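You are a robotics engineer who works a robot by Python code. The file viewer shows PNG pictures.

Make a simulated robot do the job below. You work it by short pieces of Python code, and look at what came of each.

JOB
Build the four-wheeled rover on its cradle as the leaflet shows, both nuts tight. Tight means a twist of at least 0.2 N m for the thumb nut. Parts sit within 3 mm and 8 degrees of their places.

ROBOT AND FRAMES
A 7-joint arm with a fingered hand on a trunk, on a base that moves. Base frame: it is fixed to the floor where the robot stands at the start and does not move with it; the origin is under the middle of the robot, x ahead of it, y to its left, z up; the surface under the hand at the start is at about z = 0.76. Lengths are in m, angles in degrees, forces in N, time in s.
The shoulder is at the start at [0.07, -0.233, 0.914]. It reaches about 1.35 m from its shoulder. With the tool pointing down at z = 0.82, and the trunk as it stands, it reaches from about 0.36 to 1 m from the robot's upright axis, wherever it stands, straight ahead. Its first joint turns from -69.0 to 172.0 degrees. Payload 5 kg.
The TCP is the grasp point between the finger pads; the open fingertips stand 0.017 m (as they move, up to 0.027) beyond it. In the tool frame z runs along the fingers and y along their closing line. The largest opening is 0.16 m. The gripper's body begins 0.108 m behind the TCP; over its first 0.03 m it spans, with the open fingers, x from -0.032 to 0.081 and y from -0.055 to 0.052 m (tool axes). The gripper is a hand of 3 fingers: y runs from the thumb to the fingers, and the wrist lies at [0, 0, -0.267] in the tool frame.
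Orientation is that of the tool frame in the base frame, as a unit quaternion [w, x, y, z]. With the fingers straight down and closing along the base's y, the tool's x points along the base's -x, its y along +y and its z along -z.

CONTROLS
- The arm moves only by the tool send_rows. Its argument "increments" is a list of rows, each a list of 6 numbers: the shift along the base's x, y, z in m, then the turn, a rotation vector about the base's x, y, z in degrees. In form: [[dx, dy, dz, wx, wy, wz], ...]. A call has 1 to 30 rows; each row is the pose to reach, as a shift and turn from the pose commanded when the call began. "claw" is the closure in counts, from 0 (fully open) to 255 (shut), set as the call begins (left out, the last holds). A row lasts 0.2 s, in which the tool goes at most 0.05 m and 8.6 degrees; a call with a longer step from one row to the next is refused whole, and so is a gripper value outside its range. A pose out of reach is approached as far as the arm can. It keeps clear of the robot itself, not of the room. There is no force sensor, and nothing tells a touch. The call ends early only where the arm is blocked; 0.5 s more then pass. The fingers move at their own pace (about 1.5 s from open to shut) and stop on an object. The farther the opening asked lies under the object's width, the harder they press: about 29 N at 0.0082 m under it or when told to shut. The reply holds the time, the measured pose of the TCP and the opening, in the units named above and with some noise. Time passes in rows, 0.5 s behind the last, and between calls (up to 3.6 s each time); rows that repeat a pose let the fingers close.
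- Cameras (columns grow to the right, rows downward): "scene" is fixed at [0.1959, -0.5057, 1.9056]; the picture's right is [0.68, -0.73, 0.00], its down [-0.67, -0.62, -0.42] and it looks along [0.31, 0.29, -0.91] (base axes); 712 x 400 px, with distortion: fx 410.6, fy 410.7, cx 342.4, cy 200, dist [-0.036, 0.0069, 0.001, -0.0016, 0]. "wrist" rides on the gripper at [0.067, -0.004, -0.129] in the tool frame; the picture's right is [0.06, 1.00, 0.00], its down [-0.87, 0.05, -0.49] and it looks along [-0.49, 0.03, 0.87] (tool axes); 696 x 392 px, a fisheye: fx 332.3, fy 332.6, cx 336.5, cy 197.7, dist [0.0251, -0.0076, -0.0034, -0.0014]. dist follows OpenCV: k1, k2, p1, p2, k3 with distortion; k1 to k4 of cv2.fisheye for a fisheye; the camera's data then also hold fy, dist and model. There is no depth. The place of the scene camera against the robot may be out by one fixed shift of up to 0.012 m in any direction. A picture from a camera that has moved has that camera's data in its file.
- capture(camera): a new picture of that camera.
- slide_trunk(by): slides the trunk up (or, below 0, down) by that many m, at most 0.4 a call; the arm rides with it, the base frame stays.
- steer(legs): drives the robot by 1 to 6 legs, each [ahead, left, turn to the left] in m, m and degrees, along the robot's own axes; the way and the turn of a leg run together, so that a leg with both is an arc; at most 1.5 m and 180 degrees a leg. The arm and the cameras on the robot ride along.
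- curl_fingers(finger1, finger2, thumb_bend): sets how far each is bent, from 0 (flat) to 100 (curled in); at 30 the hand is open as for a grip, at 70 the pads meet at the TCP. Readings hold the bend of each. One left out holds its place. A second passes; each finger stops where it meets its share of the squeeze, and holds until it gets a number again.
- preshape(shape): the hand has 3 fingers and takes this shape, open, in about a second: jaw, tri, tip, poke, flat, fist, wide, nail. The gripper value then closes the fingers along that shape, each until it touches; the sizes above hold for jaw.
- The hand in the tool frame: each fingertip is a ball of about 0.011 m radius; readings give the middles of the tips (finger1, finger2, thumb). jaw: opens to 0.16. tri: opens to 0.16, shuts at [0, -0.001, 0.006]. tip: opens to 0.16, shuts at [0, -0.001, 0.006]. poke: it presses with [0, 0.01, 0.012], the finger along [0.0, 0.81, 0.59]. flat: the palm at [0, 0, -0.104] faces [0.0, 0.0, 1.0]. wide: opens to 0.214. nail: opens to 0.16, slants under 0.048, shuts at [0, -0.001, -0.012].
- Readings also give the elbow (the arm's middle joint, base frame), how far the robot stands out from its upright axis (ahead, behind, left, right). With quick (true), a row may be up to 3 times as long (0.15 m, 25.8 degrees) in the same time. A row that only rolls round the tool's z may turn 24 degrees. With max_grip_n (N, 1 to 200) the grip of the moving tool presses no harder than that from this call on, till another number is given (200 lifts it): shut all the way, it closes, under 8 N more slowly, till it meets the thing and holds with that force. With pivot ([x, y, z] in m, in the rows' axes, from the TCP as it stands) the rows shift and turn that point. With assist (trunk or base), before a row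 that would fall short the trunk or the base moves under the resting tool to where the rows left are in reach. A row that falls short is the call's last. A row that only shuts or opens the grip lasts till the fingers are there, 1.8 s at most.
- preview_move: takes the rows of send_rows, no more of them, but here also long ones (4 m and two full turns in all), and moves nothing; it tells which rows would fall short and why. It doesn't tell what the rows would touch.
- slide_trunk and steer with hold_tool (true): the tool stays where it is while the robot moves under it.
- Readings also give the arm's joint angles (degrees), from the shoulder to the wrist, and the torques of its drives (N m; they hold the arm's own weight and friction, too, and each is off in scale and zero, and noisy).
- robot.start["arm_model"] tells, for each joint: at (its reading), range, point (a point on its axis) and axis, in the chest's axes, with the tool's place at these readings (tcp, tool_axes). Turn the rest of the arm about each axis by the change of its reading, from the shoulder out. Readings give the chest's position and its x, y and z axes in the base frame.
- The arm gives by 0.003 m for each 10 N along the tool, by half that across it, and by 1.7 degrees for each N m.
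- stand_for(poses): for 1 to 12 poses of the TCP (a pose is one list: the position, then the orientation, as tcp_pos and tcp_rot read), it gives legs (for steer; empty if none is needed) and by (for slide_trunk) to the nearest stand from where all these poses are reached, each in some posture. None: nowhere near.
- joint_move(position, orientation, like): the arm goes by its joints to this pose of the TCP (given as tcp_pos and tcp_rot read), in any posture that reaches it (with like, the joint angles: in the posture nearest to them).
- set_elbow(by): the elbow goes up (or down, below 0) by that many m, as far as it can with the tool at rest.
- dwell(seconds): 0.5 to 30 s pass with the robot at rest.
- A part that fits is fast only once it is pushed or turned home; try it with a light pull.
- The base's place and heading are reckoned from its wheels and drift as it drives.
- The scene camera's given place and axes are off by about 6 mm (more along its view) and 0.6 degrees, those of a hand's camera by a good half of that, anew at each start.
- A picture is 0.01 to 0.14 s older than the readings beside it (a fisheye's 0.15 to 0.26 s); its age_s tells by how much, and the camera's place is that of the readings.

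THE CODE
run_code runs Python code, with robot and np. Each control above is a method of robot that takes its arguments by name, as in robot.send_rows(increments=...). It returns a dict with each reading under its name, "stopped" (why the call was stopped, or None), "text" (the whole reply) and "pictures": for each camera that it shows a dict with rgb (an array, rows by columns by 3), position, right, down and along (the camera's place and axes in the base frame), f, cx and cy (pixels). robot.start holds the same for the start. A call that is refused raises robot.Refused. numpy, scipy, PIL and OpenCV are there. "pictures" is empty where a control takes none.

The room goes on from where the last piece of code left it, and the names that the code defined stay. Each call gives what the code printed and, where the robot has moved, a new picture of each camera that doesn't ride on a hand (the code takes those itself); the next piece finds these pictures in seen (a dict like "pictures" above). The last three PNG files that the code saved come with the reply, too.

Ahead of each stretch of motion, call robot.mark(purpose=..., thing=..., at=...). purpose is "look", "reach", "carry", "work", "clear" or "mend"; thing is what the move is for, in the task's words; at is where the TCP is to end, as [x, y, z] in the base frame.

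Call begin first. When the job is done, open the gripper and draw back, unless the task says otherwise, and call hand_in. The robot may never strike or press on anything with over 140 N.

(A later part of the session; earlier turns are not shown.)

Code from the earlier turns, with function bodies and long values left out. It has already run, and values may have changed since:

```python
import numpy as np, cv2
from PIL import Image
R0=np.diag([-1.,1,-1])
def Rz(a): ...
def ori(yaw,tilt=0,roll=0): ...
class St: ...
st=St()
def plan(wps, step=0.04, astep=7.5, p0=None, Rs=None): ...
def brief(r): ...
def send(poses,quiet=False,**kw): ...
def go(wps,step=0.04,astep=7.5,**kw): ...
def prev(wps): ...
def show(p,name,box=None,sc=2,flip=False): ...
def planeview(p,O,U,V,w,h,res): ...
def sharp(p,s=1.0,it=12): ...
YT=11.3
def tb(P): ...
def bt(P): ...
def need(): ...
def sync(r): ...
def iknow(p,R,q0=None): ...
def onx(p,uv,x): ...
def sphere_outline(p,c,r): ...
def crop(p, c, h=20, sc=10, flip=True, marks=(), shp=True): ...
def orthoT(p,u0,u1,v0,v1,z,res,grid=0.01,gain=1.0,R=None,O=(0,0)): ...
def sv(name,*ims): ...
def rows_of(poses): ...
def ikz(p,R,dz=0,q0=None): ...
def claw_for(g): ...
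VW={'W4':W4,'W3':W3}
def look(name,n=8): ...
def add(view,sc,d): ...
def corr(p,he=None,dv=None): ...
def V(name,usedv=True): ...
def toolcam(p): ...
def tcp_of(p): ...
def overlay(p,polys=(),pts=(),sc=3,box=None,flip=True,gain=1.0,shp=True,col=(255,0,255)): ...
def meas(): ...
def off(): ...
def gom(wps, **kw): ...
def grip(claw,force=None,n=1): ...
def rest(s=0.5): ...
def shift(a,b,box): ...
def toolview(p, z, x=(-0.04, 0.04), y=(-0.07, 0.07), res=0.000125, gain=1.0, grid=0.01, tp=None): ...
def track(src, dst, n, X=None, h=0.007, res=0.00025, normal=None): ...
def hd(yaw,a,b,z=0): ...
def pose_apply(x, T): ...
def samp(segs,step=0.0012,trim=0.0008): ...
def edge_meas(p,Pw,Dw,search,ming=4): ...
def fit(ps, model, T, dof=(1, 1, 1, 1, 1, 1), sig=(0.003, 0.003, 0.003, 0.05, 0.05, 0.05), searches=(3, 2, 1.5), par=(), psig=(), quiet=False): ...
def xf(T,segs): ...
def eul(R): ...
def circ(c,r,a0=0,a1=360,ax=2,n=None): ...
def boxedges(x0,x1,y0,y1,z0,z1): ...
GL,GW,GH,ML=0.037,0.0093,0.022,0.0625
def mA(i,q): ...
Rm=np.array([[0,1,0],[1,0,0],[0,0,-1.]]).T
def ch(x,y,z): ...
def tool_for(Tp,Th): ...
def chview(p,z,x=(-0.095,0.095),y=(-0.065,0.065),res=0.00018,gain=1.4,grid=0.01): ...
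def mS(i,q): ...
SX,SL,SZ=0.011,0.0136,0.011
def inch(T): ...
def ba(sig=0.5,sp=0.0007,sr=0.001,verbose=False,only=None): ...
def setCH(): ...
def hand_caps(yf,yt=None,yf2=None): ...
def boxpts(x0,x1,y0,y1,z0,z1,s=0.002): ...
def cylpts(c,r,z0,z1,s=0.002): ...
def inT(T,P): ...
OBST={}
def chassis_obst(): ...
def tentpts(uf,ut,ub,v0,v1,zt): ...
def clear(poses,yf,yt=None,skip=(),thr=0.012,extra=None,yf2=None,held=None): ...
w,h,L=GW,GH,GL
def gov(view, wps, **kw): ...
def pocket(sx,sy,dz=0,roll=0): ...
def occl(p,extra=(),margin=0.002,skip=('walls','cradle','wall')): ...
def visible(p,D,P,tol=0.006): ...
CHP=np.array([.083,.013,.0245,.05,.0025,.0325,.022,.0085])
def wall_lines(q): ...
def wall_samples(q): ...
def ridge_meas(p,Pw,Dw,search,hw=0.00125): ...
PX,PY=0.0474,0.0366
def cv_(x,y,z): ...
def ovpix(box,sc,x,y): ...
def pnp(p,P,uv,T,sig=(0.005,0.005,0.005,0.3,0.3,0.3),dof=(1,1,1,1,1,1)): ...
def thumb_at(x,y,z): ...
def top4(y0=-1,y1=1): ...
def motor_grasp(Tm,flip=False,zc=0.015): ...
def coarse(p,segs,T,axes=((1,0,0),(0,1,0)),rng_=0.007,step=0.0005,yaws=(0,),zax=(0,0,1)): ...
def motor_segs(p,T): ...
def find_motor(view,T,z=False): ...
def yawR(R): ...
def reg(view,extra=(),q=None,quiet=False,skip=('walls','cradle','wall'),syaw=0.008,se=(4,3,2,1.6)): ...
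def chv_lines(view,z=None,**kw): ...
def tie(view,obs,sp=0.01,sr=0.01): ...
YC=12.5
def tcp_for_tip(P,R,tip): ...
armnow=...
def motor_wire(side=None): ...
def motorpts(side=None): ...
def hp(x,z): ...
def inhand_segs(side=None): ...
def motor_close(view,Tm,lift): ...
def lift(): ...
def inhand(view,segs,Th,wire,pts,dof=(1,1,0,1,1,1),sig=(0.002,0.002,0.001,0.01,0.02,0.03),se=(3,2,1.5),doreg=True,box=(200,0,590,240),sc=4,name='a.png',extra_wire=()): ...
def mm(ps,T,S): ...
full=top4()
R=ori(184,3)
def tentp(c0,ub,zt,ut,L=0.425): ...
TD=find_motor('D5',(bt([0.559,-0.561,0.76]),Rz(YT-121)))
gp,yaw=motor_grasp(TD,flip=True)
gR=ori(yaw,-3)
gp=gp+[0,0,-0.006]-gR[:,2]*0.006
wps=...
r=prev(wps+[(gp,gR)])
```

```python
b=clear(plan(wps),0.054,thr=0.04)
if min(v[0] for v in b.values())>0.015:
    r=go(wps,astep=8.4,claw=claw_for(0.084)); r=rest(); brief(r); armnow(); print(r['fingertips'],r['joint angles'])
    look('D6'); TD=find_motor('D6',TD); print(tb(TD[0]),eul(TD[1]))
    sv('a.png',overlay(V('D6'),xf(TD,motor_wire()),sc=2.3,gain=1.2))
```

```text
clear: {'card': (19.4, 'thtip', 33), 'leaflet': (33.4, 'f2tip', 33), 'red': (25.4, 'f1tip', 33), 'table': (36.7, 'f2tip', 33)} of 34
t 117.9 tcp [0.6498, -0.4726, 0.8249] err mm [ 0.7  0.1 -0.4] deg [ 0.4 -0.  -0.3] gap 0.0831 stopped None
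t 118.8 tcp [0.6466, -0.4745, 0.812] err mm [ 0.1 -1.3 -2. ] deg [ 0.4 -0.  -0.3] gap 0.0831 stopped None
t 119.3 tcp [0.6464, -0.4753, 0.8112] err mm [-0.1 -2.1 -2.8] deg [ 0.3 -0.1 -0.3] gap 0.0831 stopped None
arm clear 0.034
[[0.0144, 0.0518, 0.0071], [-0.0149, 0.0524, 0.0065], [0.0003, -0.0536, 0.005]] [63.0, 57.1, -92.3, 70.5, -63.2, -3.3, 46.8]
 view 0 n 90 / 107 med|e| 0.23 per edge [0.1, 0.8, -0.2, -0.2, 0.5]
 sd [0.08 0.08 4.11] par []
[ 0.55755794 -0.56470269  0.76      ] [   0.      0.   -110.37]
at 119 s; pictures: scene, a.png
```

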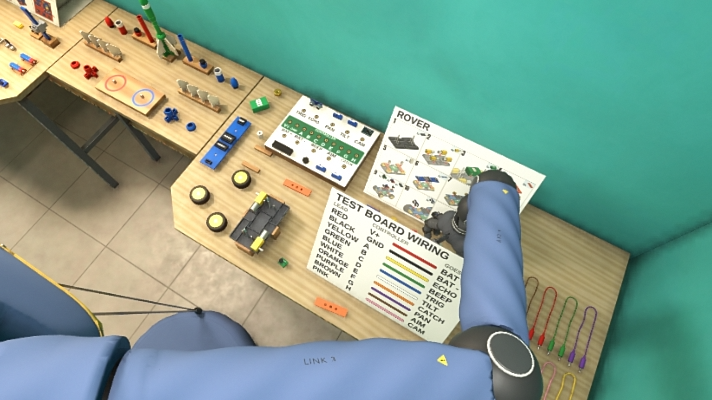

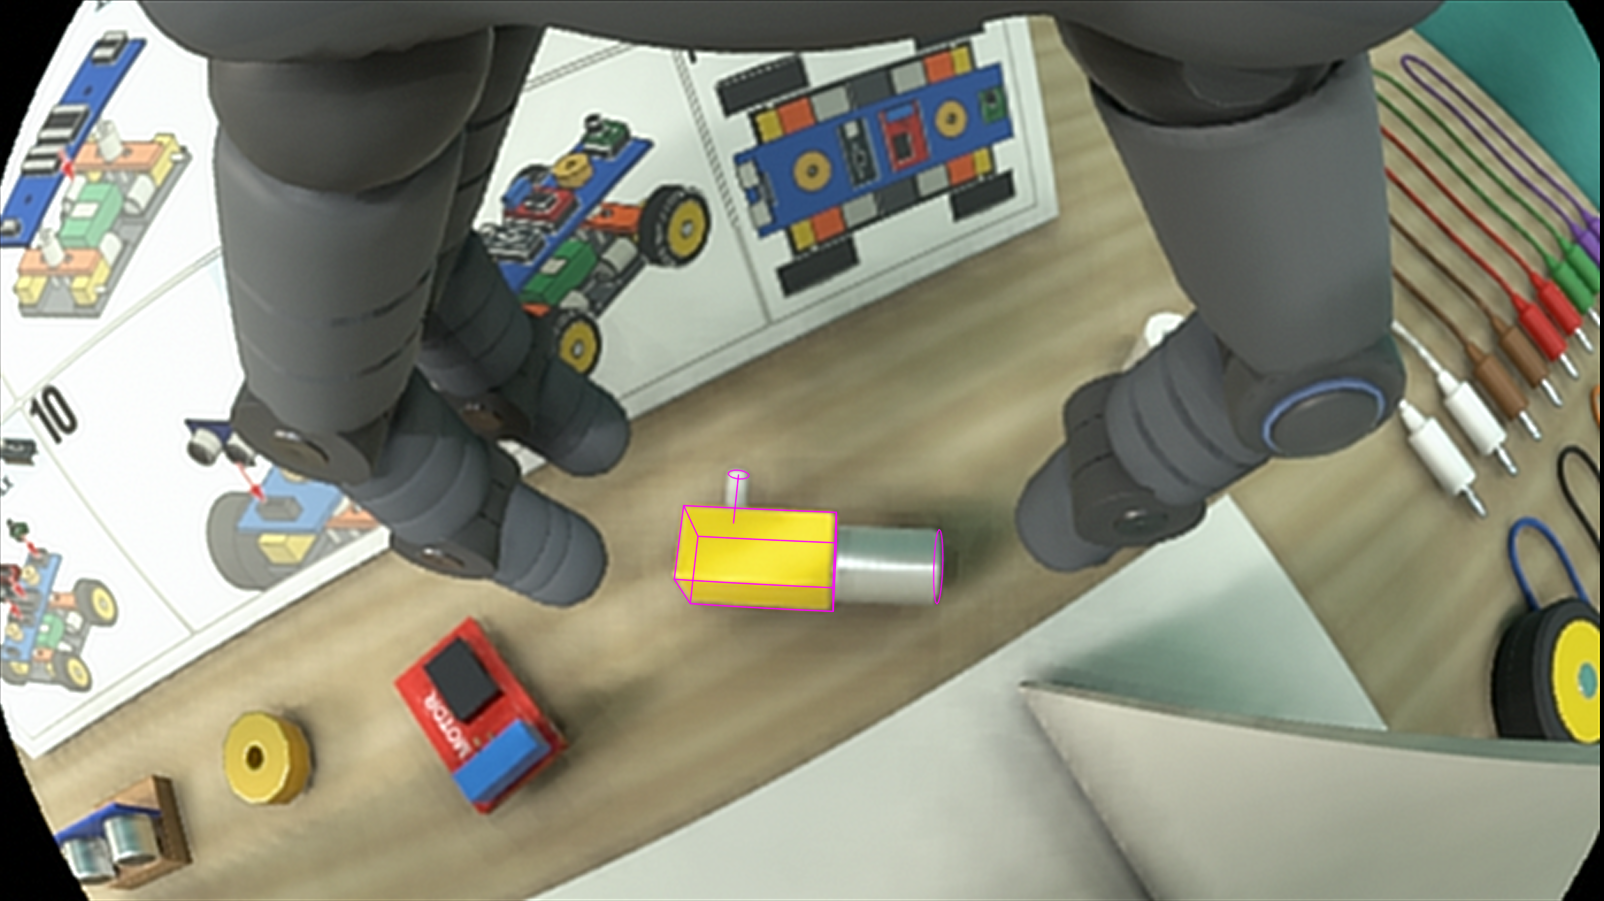

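```python
RmF=Rm@Rz(180)
gp,yaw=motor_grasp(TD,flip=True); gR=ori(yaw,-3); gp=gp+[0,0,-0.006]-gR[:,2]*0.006
robot.mark(purpose='reach',thing='third motor',at=[float(x) for x in gp])
gov('D6',[(gp+[0,0,0.024],gR,0.006),(gp,None,0.007)])
def inhand_segsF(shaft_near):
    # flipped grip: camera on the motor's -y side
    S=[[(0.0,w,h),(L,w,h)],[(L,-w,h),(L,w,h)],[(0.004,-w,h),(L,-w,h)],[(0,-0.002,h),(0,w,h)],[(L+.002,0.0083,SZ+.004),(ML-.003,0.0083,SZ+.004)],[(L+.002,-0.0083,SZ-.004),(ML-.003,-0.0083,SZ-.004)],[(L,-w,0.002),(L,-w,0.006)]]
    if not shaft_near: S+=[[(0.006,-w,0),(L,-w,0)],[(SX-.0027,w+.009,SZ),(SX-.0027,w+SL-.001,SZ)],[(SX+.0027,w+.009,SZ),(SX+.0027,w+SL-.001,SZ)]]
    else: S+=[[(0.016,-w,0),(L,-w,0)],[(SX-.0027,-w-.002,SZ),(SX-.0027,-w-SL+.001,SZ)],[(SX+.0027,-w-.002,SZ),(SX+.0027,-w-SL+.001,SZ)]]
    return S
def motor_closeF(view,Tm,lift,z=False):
    look(view,4); T2=find_motor(view,Tm,z); t,Rv=tcp_of(V(view)); Th=(Rv.T@(T2[0]-t),Rv.T@T2[1])
    print('motor in tool',np.round(Th[0]*1000,1),eul(Th[1]@RmF.T),'can end',np.round(inT(Th,[(ML,0,SZ)])[0]*1000,1))
    if abs(inT(Th,[(0,0,0.015)])[0,0])>0.002:
        sv('a.png',overlay(V(view),xf(T2,motor_wire()),sc=6,box=(220,110,460,240),gain=1.2)); return None
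    grip(claw_for(0.052),force=20)
    look(view+'g',4)
    lift()
    look(view+'h',4); T=toolcam(VW[view+'h']); S=inhand_segsF(False)
    Th=coarse(T,S,Th,yaws=(-3,-1.5,0,1.5,3),rng_=0.005)
    Th=fit(T,S,Th,sig=(0.002,0.002,0.001,0.03,0.03,0.05),searches=(2,1.5)); print(np.round(Th[0]*1000,1),eul(Th[1]@RmF.T))
    sv('a.png',overlay(toolcam(VW[view+'g']),xf(Th,motor_wire()),sc=6,box=(220,110,460,240),gain=1.2))
    sv('b.png',overlay(T,xf(Th,motor_wire()),sc=6,box=(220,110,460,240),gain=1.2)); return Th
def lift():
    robot.mark(purpose='carry',thing='third motor to its pocket (near left)',at=[float(x) for x in ch(-PX,PY,0.026)])
    r=go([(st.p+[0,0,0.008],None,0.004),(st.p+bt([0.004,0.0,0.035]),None,0.009)]); print(r['fingertips'])
Th=motor_closeF('D7',TD,lift)
```

```text
t 120.7 tcp [0.6473, -0.4752, 0.7828] err mm [ 1.2 -2.6 -1.5] deg [ 0.2 -0.  -0.2] gap 0.0831 stopped None
 view 0 n 84 / 107 med|e| 0.18 per edge [-0.1, 0.1, 0.0, -0.1, 0.7]
 sd [0.07 0.07 3.42] par []
motor in tool [-1.1 31.2 23.4] [-0.1  -2.91  0.34] can end [ -0.2 -31.3  12.5]
t 122.0 tcp [0.6469, -0.4752, 0.7828] err mm [ 0.8 -2.6 -1.5] deg [ 0.2 -0.1 -0.2] gap 0.0525 stopped None
   tips [[0.0151, 0.0303, 0.0057], [-0.0146, 0.0406, 0.0075], [-0.0002, -0.0373, 0.004]] bend [61.0, 55.0, 57.0]
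t 123.6 tcp [0.6515, -0.4733, 0.8183] err mm [ 1.5 -1.5 -1. ] deg [ 0.2 -0.1 -0.2] gap 0.054 stopped None
[[0.0151, 0.0332, 0.0062], [-0.0155, 0.0422, 0.0069], [-0.0006, -0.0379, 0.0049]]
 view 0 n 137 / 147 med|e| 0.24 per edge [-0.1, -0.0, 0.1, -0.2, 0.3, -0.5, 0.5, 0.1, 0.2, 0.4]
 sd [0.16 0.16 0.31 8.02 4.01 4.24] par []
[-2.7 35.4 23.6] [ 0.56 -1.15  2.43]
at 124 s; pictures: scene, a.png, b.png
```

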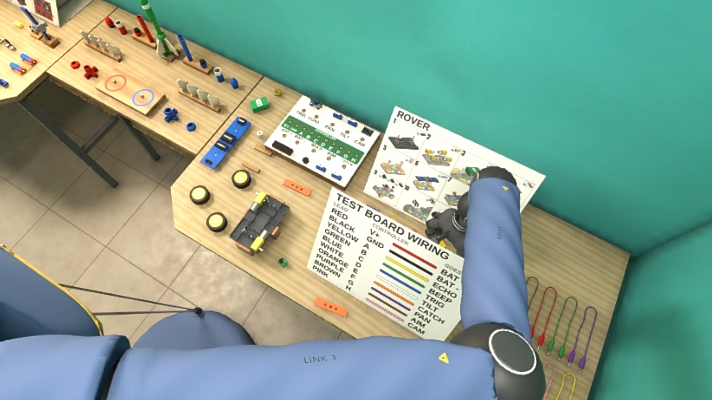

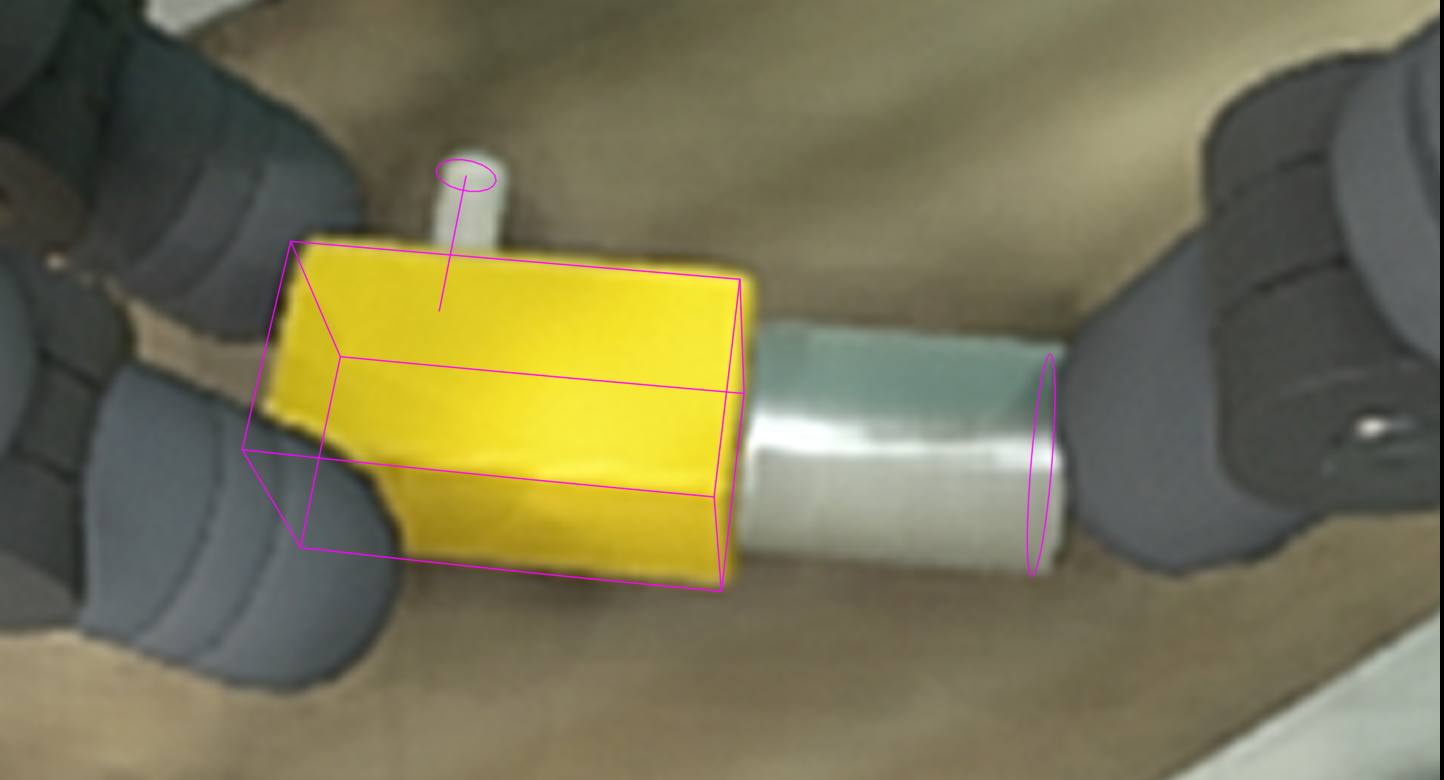

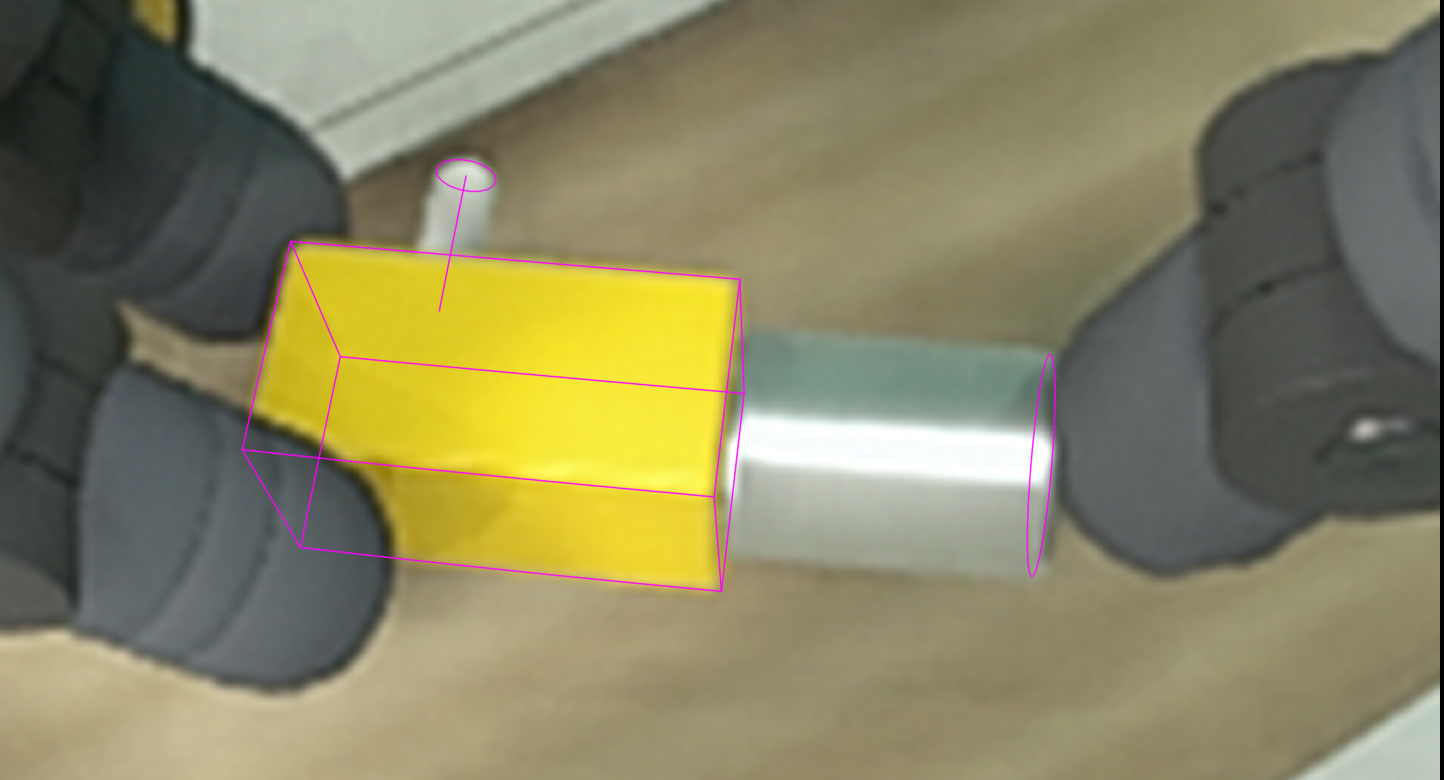

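```python
r=rest(1.0); print(r['fingertips'],r['finger_gap'])
look('D8',4); T=toolcam(VW['D8']); S=inhand_segsF(False)
Th2=fit(T,S,Th,sig=(0.002,0.002,0.001,0.03,0.03,0.05),searches=(2,1.5)); print(np.round(Th2[0]*1000,1),eul(Th2[1]@RmF.T))
print(shift(VW['D7h'],VW['D8'],(325,150,400,205)))
Ws=sharp(V('D6'),0.9,12)
LO=bt([0.601,-0.299,0.762]); LUu=Rz(YC)@[0,-1,0]; LVv=-(Rz(YC)@[0.152,0,0.269]); LVv/=np.linalg.norm(LVv)
Image.fromarray(planeview(Ws,LO+LUu*0.30-LVv*0.10,LUu,LVv,0.125,0.10,0.00009)).save('a.png')
Image.fromarray(planeview(Ws,LO+LUu*0.22-LVv*0.09,LUu,LVv,0.10,0.085,0.00009)).save('b.png')
```

```text
[[0.0151, 0.0332, 0.0062], [-0.0155, 0.0422, 0.0069], [-0.0006, -0.0379, 0.0049]] 0.054
 view 0 n 137 / 147 med|e| 0.22 per edge [-0.1, -0.1, 0.1, -0.2, 0.5, -0.3, 0.4, 0.2, 0.2, 0.2]
 sd [0.16 0.15 0.29 7.31 3.98 3.58] par []
[-3.  35.6 23.8] [ 0.33 -1.31  2.55]
(array([-0.02,  0.14], dtype=float32), 0.996)
at 125 s; pictures: scene, a.png, b.png
```

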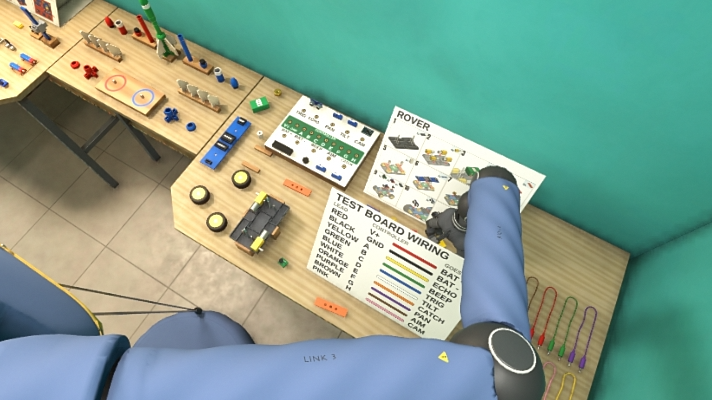

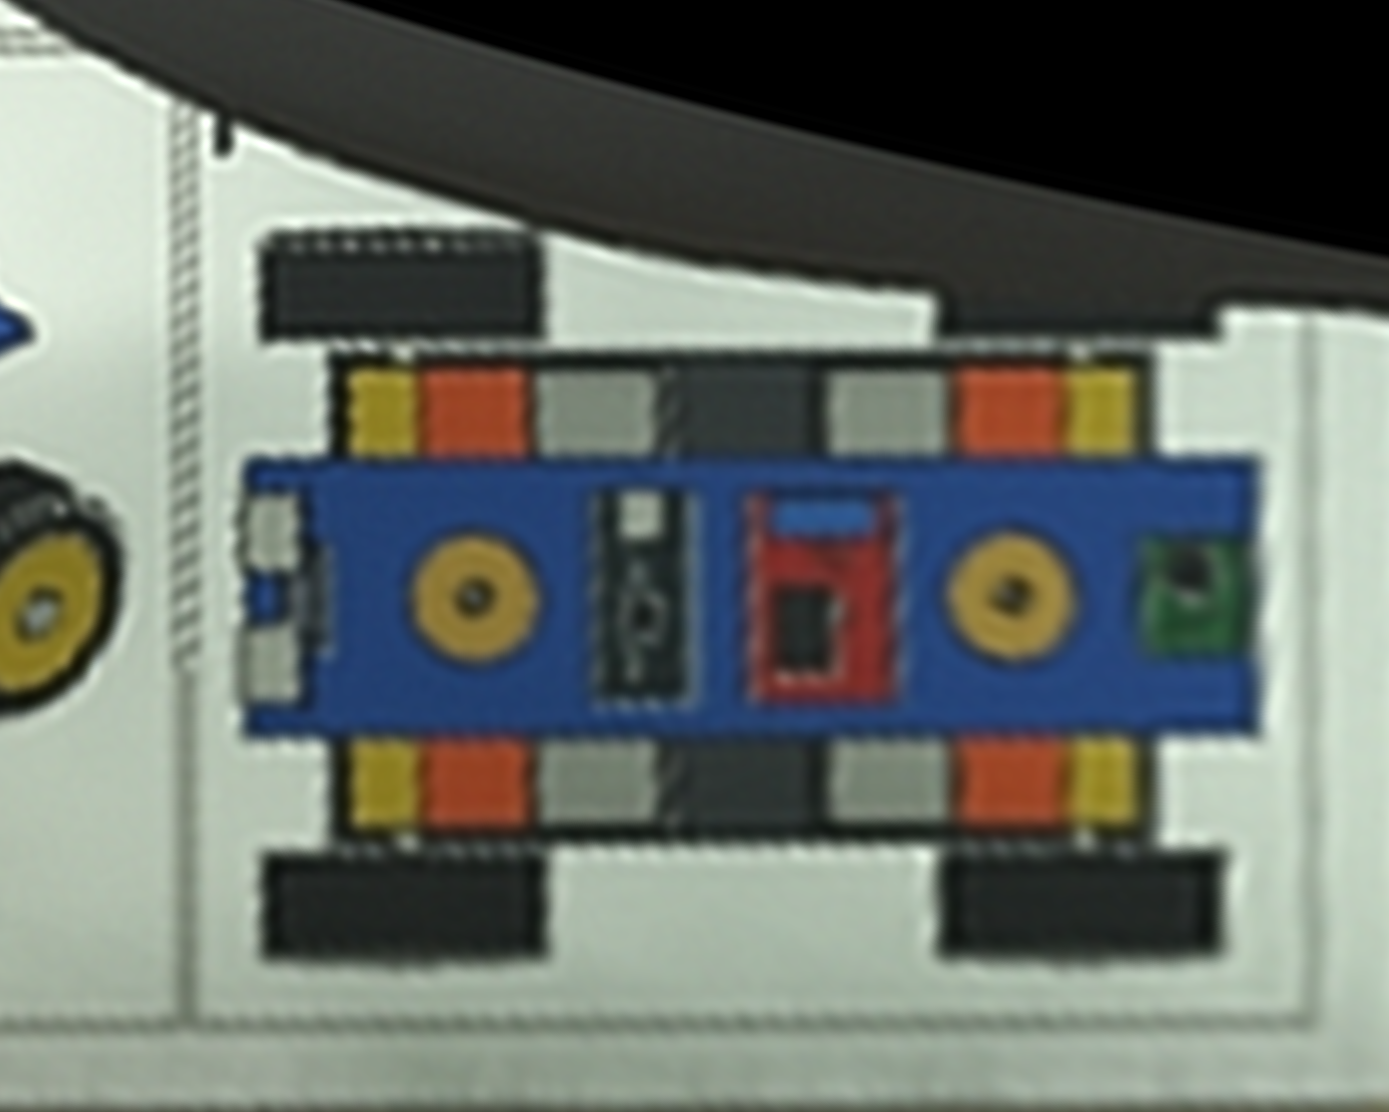

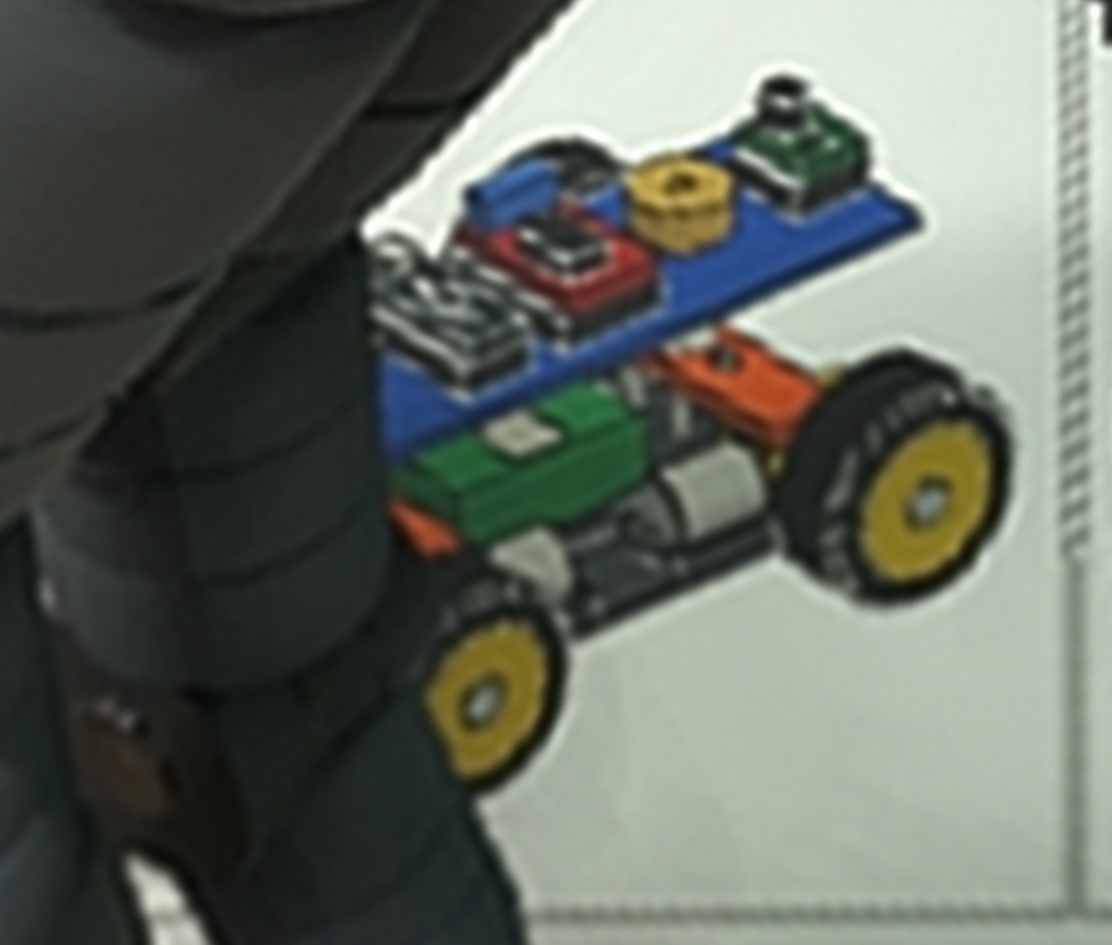

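```python
Th=Th2; PX=0.0478
p,R=tool_for(pocket(-1,1,0.0145),Th); print(inch((p,R@R0.T)))
wps=[(bt([0.575,-0.575,0.87]),None),(bt([0.585,-0.45,0.92]),ori(5)),(bt([0.575,-0.25,0.93]),ori(35)),(bt([0.46,-0.10,0.925]),ori(75)),(p+cv_(30,5,80),ori(98)),(p+[0,0,0.05],R),(p+[0,0,0.008],R,0.016),(p,R,0.008)]
P=plan(wps,step=0.048,astep=8.4);clear(P,0.0332,0.038,yf2=0.042,held=inT(Th,motorpts()),thr=0.025)
r=prev(wps)
if 'every row' in r['text']:
    r=send(P); r=rest(); brief(r); print(r['fingertips'],r['joint angles'])
    look('D9'); Th,Tw=inhand('D9',inhand_segsF(False),Th,motor_wire(),motorpts(),box=(60,0,500,240),sc=3.6); print('target',inch(pocket(-1,1)))
```

```text
(array([-43.2,  35.7,  38.1]), array([ 0.39,  1.29, 92.56]))
  clear: {'studs': (15.5, 'f1tip', 20), 'pins': (9.3, 'held', 22), 'walls': (6.0, 'held', 23), 'cradle': (11.4, 'held', 23), 'motFL': (12.5, 'thtip', 23)} of 24
every row is in reach
fingertips at the last pose, as now bent (base frame): [[0.276, -0.035, 0.833], [0.259, -0.008, 0.831], [0.341, -0.002, 0.834]]
t 130.0 tcp [0.3044, -0.012, 0.8391] err mm [ 0.8 -1.4  0.3] deg [ 0.3  0.2 -0.2] gap 0.054 stopped None
t 130.5 tcp [0.3045, -0.0122, 0.8391] err mm [ 0.9 -1.6  0.3] deg [ 0.2  0.1 -0.2] gap 0.054 stopped None
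[[0.0153, 0.0336, 0.0056], [-0.0155, 0.0422, 0.005], [-0.0006, -0.0379, 0.0049]] [72.5, 27.8, -115.5, 115.4, -66.5, -28.1, -6.3]
 view 0 n 135 / 147 med|e| 0.19 per edge [-0.2, -0.1, 0.1, 0.1, -0.2, 0.5, 0.1, 0.0, -0.7, -0.1]
 sd [0.09 0.12 5.89 3.9  3.47] par []
 in hand [-3.3 35.8 23.8] turned [-0.77  1.23 -0.57]
 reg D9 n 103 / 141 med 0.39 dv(ch axes) [-0.8  0.4  0.7] [0.   0.   0.01 0.14]
 part in chassis (array([-80.4,  36.5,  14.4]), array([-1.09,  0.68,  0.48])) tcp [-44.3  35.3  38. ]
target (array([-79. ,  36.6,   0. ]), array([0., 0., 0.]))
at 130 s; pictures: scene, a.png
```

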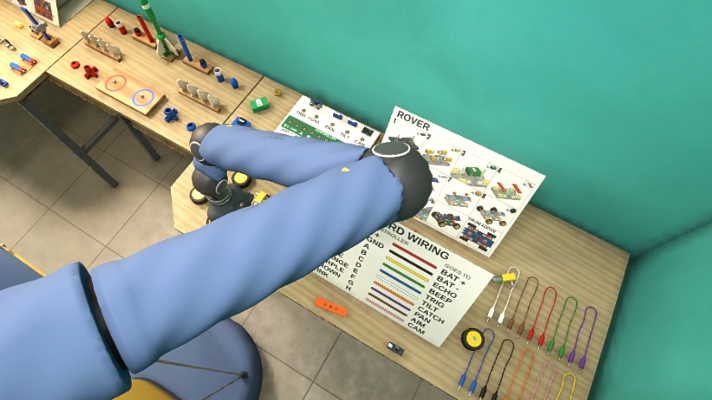

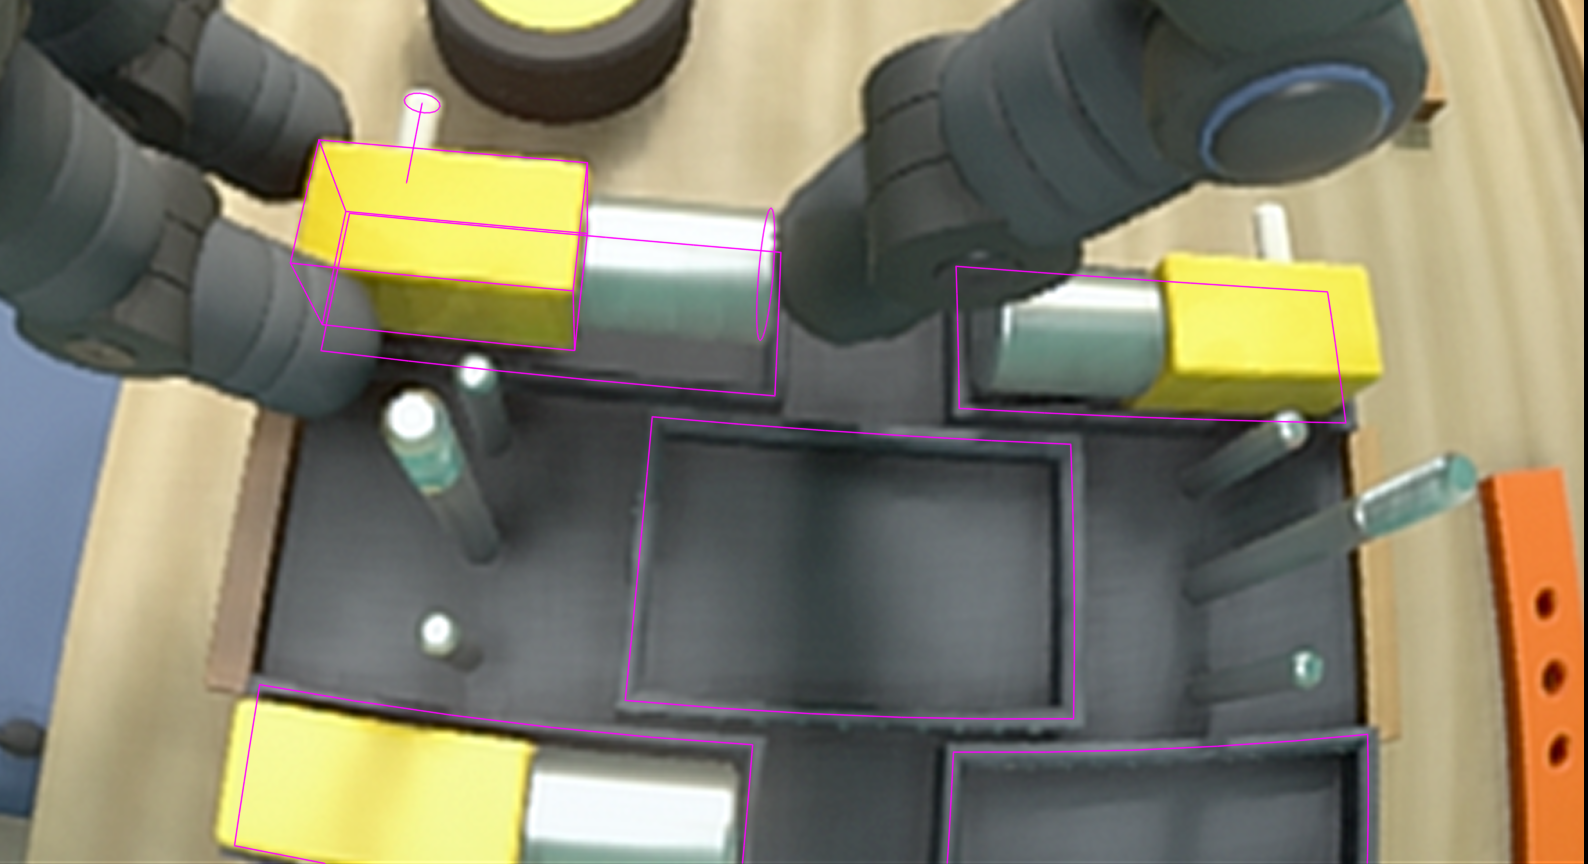

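```python
go([(st.p+cv_(0.8,0,-3.5),Rz(-0.4)@st.R,0.0035),(st.p+cv_(0.8,0,-10.3),None,0.0025)]); r=rest(); brief(r); print(r['fingertips'])
look('D10'); Th2,Tw=inhand('D10',inhand_segsF(False),Th,motor_wire(),motorpts(),dof=(1,1,1,1,1,1),box=(220,110,480,250),sc=6)
```

```text
t 131.7 tcp [0.3043, -0.012, 0.8294] err mm [-0.  -1.5  0.9] deg [ 0.2  0.3 -0.2] gap 0.054 stopped None
t 132.2 tcp [0.3044, -0.012, 0.8295] err mm [ 0.1 -1.5  1. ] deg [ 0.2  0.1 -0.2] gap 0.054 stopped None
[[0.0153, 0.0336, 0.0056], [-0.0155, 0.0422, 0.005], [-0.0006, -0.0379, 0.0049]]
 view 0 n 116 / 147 med|e| 0.29 per edge [-0.1, 0.0, 0.2, 0.2, 0.4, -0.4, -0.4, 0.5, -0.4, 0.5]
 sd [0.19 0.15 0.33 6.55 4.96 3.48] par []
 in hand [-3.3 35.6 23.7] turned [0.27 0.45 0.83]
 reg D10 n 98 / 129 med 0.38 dv(ch axes) [-2.2  0.1  1.2] [0.01 0.01 0.   0.  ]
 part in chassis (array([-79.5,  37.6,   4.2]), array([-1.48,  0.55, -0.94])) tcp [-43.6  35.9  27.7]
at 132 s; pictures: scene, a.png
```

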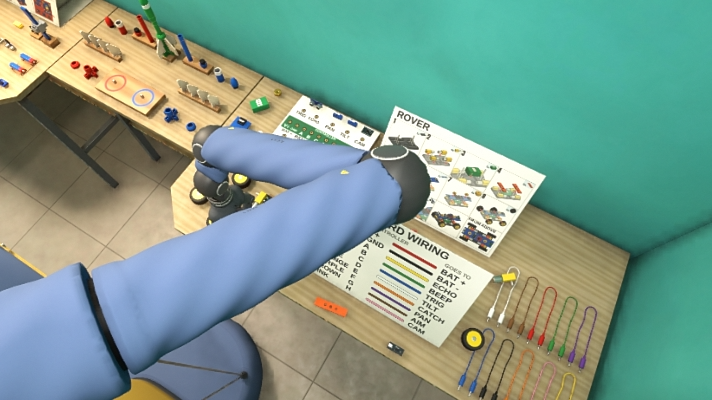

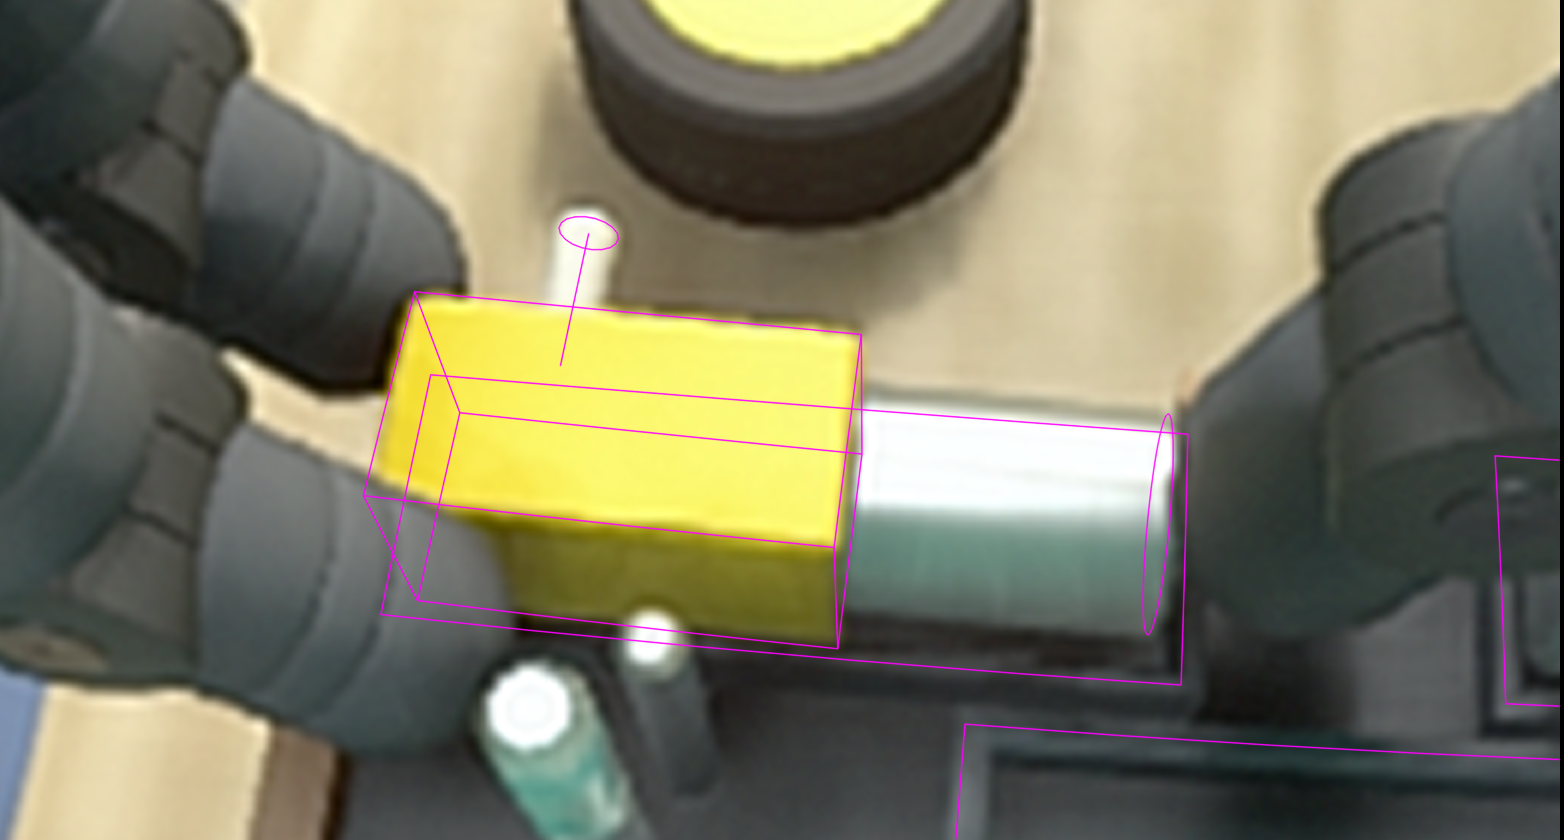

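```python
robot.mark(purpose='clear',thing='third motor',at=[float(x) for x in st.p+[0,0,0.04]])
grip(claw_for(0.068))
go([(st.p+cv_(-1,0,10),None,0.005),(st.p+cv_(0,0,42),None,0.016)]); r=rest()
OBST['motNL']=inT(pocket(-1,1,0.001),motorpts(1))
look('D11'); reg('D11')
sv('a.png',overlay(V('D11'),xf(pocket(1,1,0.001),motor_wire(-1))+xf(pocket(-1,-1,0.001),motor_wire(-1))+xf(pocket(-1,1,0.001),motor_wire(1))+xf(st.CH,wall_lines(CHP)),sc=4.5,box=(100,0,450,200),gain=1.3))
def motor_tilt(views,T):
    return fit([V(v) for v in views],lambda i,q:top4(),T,sig=(0.003,0.003,0.003,0.1,0.1,0.1),searches=(3,2,1.5))
c=coarse(V('D1'),top4(),(bt([0.5885,-0.798,0.76]),Rz(YT+131)),rng_=0.012,yaws=(-8,-4,0,4,8))
TC=motor_tilt(['D1','D5','W1'],c); print(tb(TC[0]),eul(TC[1]))
sv('b.png',overlay(V('D1'),xf(TC,motor_wire()),sc=7,box=(535,50,645,150)),overlay(V('W1'),xf(TC,motor_wire()),sc=7,box=(70,10,170,110)))
```

```text
t 133.5 tcp [0.3045, -0.0119, 0.8294] err mm [ 0.2 -1.4  0.9] deg [ 0.2  0.1 -0.2] gap 0.0684 stopped None
   tips [[0.0153, 0.0453, 0.0062], [-0.0154, 0.0452, 0.0064], [-0.0002, -0.0461, 0.0054]] bend [53.0, 53.0, 53.0]
t 135.1 tcp [0.3043, -0.0111, 0.8705] err mm [-0.  -0.6  0. ] deg [ 0.3  0.2 -0.4] gap 0.0681 stopped None
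 reg D11 n 113 / 148 med 0.38 dv(ch axes) [-1.2 -0.   0.4] [-0.    0.01  0.    0.04]
 view 0 n 88 / 90 med|e| 0.18 per edge [0.0, -0.1, 0.2, 0.0]
 view 1 n 88 / 90 med|e| 0.16 per edge [-0.1, 0.3, -0.2, 0.3]
 view 2 n 31 / 90 med|e| 0.65 per edge [0.2, -0.7, -0.5, -0.7]
 sd [0.22 0.48 0.36 7.28 7.02 7.63] par []
[ 0.58974469 -0.80824045  0.75842315] [  1.14   1.4  142.05]
at 136 s; pictures: scene, a.png, b.png
```

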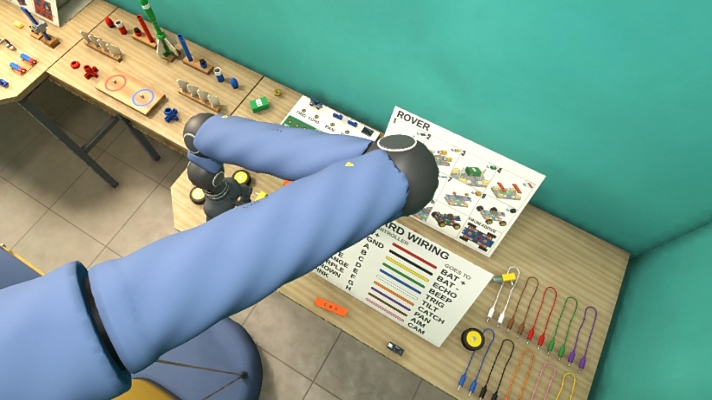

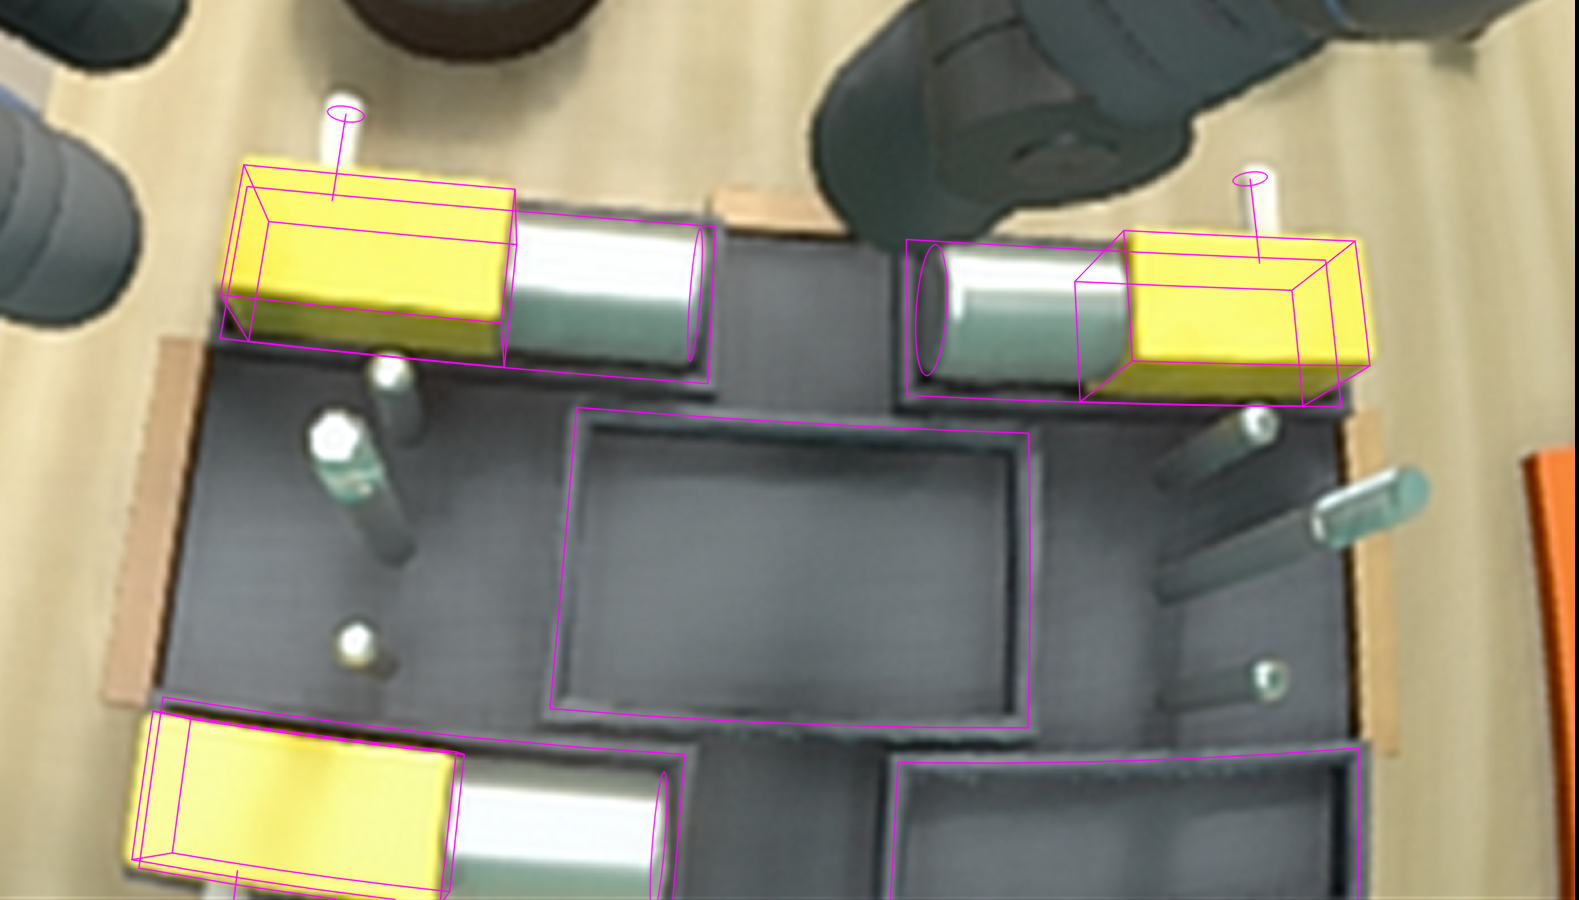

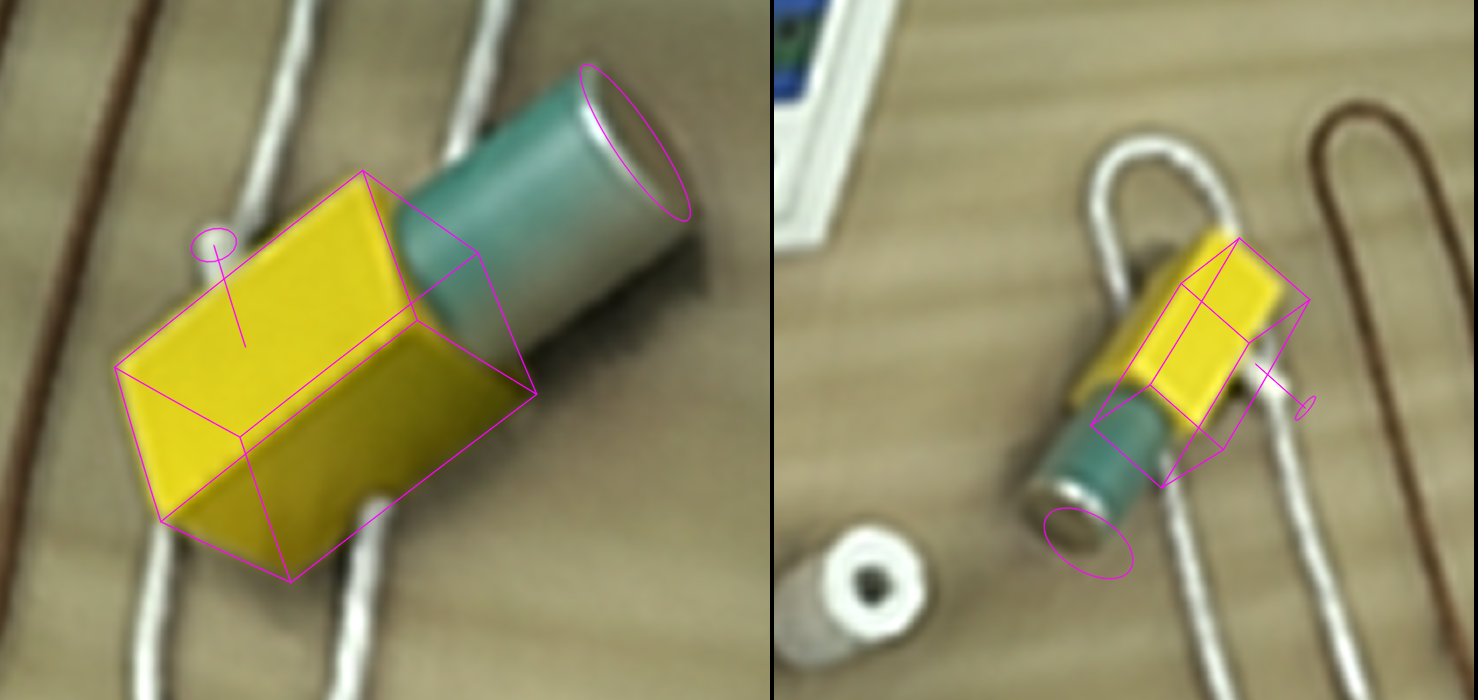

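```python
TC=(np.r_[TC[0][:2],0.76]+bt([0.001,0.002,0]),Rz(142))
gp,yaw=motor_grasp(TC,flip=True); yaw-=360; gR=ori(yaw); print(gp,yaw)
wps=[(bt([0.31,-0.10,0.96]),ori(80)),(bt([0.33,-0.25,1.06]),ori(35)),(bt([0.42,-0.50,1.085]),ori(-25)),(bt([0.53,-0.74,1.07]),ori(-75)),(gp+bt([0,-0.01,0.16]),ori(-115)),(gp+[0,0,0.045],gR),(gp+[0,0,0.033],gR,0.008)]
P=plan(wps,step=0.048,astep=8.4); b=clear(P,0.054,thr=0.04)
print(ikz(gp,gR,0,[70,50,-110,60,-50,10,150]))
r=prev(wps+[(gp,gR)])
if 'every row' in r['text'] and min(v[0] for v in b.values())>0.015:
    robot.mark(purpose='reach',thing='fourth motor',at=[float(x) for x in gp])
    r=send(P,claw=claw_for(0.084)); r=rest(); brief(r); armnow(); print(r['fingertips'],r['joint angles'])
    look('C1'); TC=find_motor('C1',TC); print(tb(TC[0]),eul(TC[1]))
    sv('a.png',overlay(V('C1'),xf(TC,motor_wire()),sc=2.3,gain=1.2))
```

```text
[ 0.71185926 -0.65500198  0.781     ] -128.0
  clear: {'studs': (35.6, 'thtip', 0), 'card': (28.5, 'thtip', 21), 'sp2': (23.1, 'thtip', 32), 'table': (37.5, 'f1tip', 32)} of 33
([59, 51, -87, 36, -62, 5, 127], True, 0.075)
every row is in reach
fingertips at the last pose, as now bent (base frame): [[0.757, -0.672, 0.775], [0.738, -0.696, 0.775], [0.676, -0.628, 0.775]]
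t 142.6 tcp [0.7152, -0.6601, 0.8645] err mm [ 2.7 -1.8  0.2] deg [ 0.   0.  -0.1] gap 0.0833 stopped None
t 143.7 tcp [0.7141, -0.6561, 0.8133] err mm [ 2.2 -1.1 -0.7] deg [ 0.1 -0.1 -0. ] gap 0.0834 stopped None
t 144.2 tcp [0.7139, -0.656, 0.813] err mm [ 2. -1. -1.] deg [ 0.1 -0.1 -0. ] gap 0.0834 stopped None
arm clear 0.079
[[0.0152, 0.0535, 0.0055], [-0.0151, 0.0516, 0.0067], [0.0005, -0.0543, 0.0058]] [67.8, 54.7, -103.7, 45.9, -57.2, 11.3, 137.3]
 view 0 n 90 / 107 med|e| 0.23 per edge [-0.4, 0.3, 0.0, -0.0, 0.4]
 sd [0.08 0.09 4.25] par []
[ 0.58977984 -0.80432668  0.76      ] [  0.     0.   140.91]
at 144 s; pictures: scene, a.png
```

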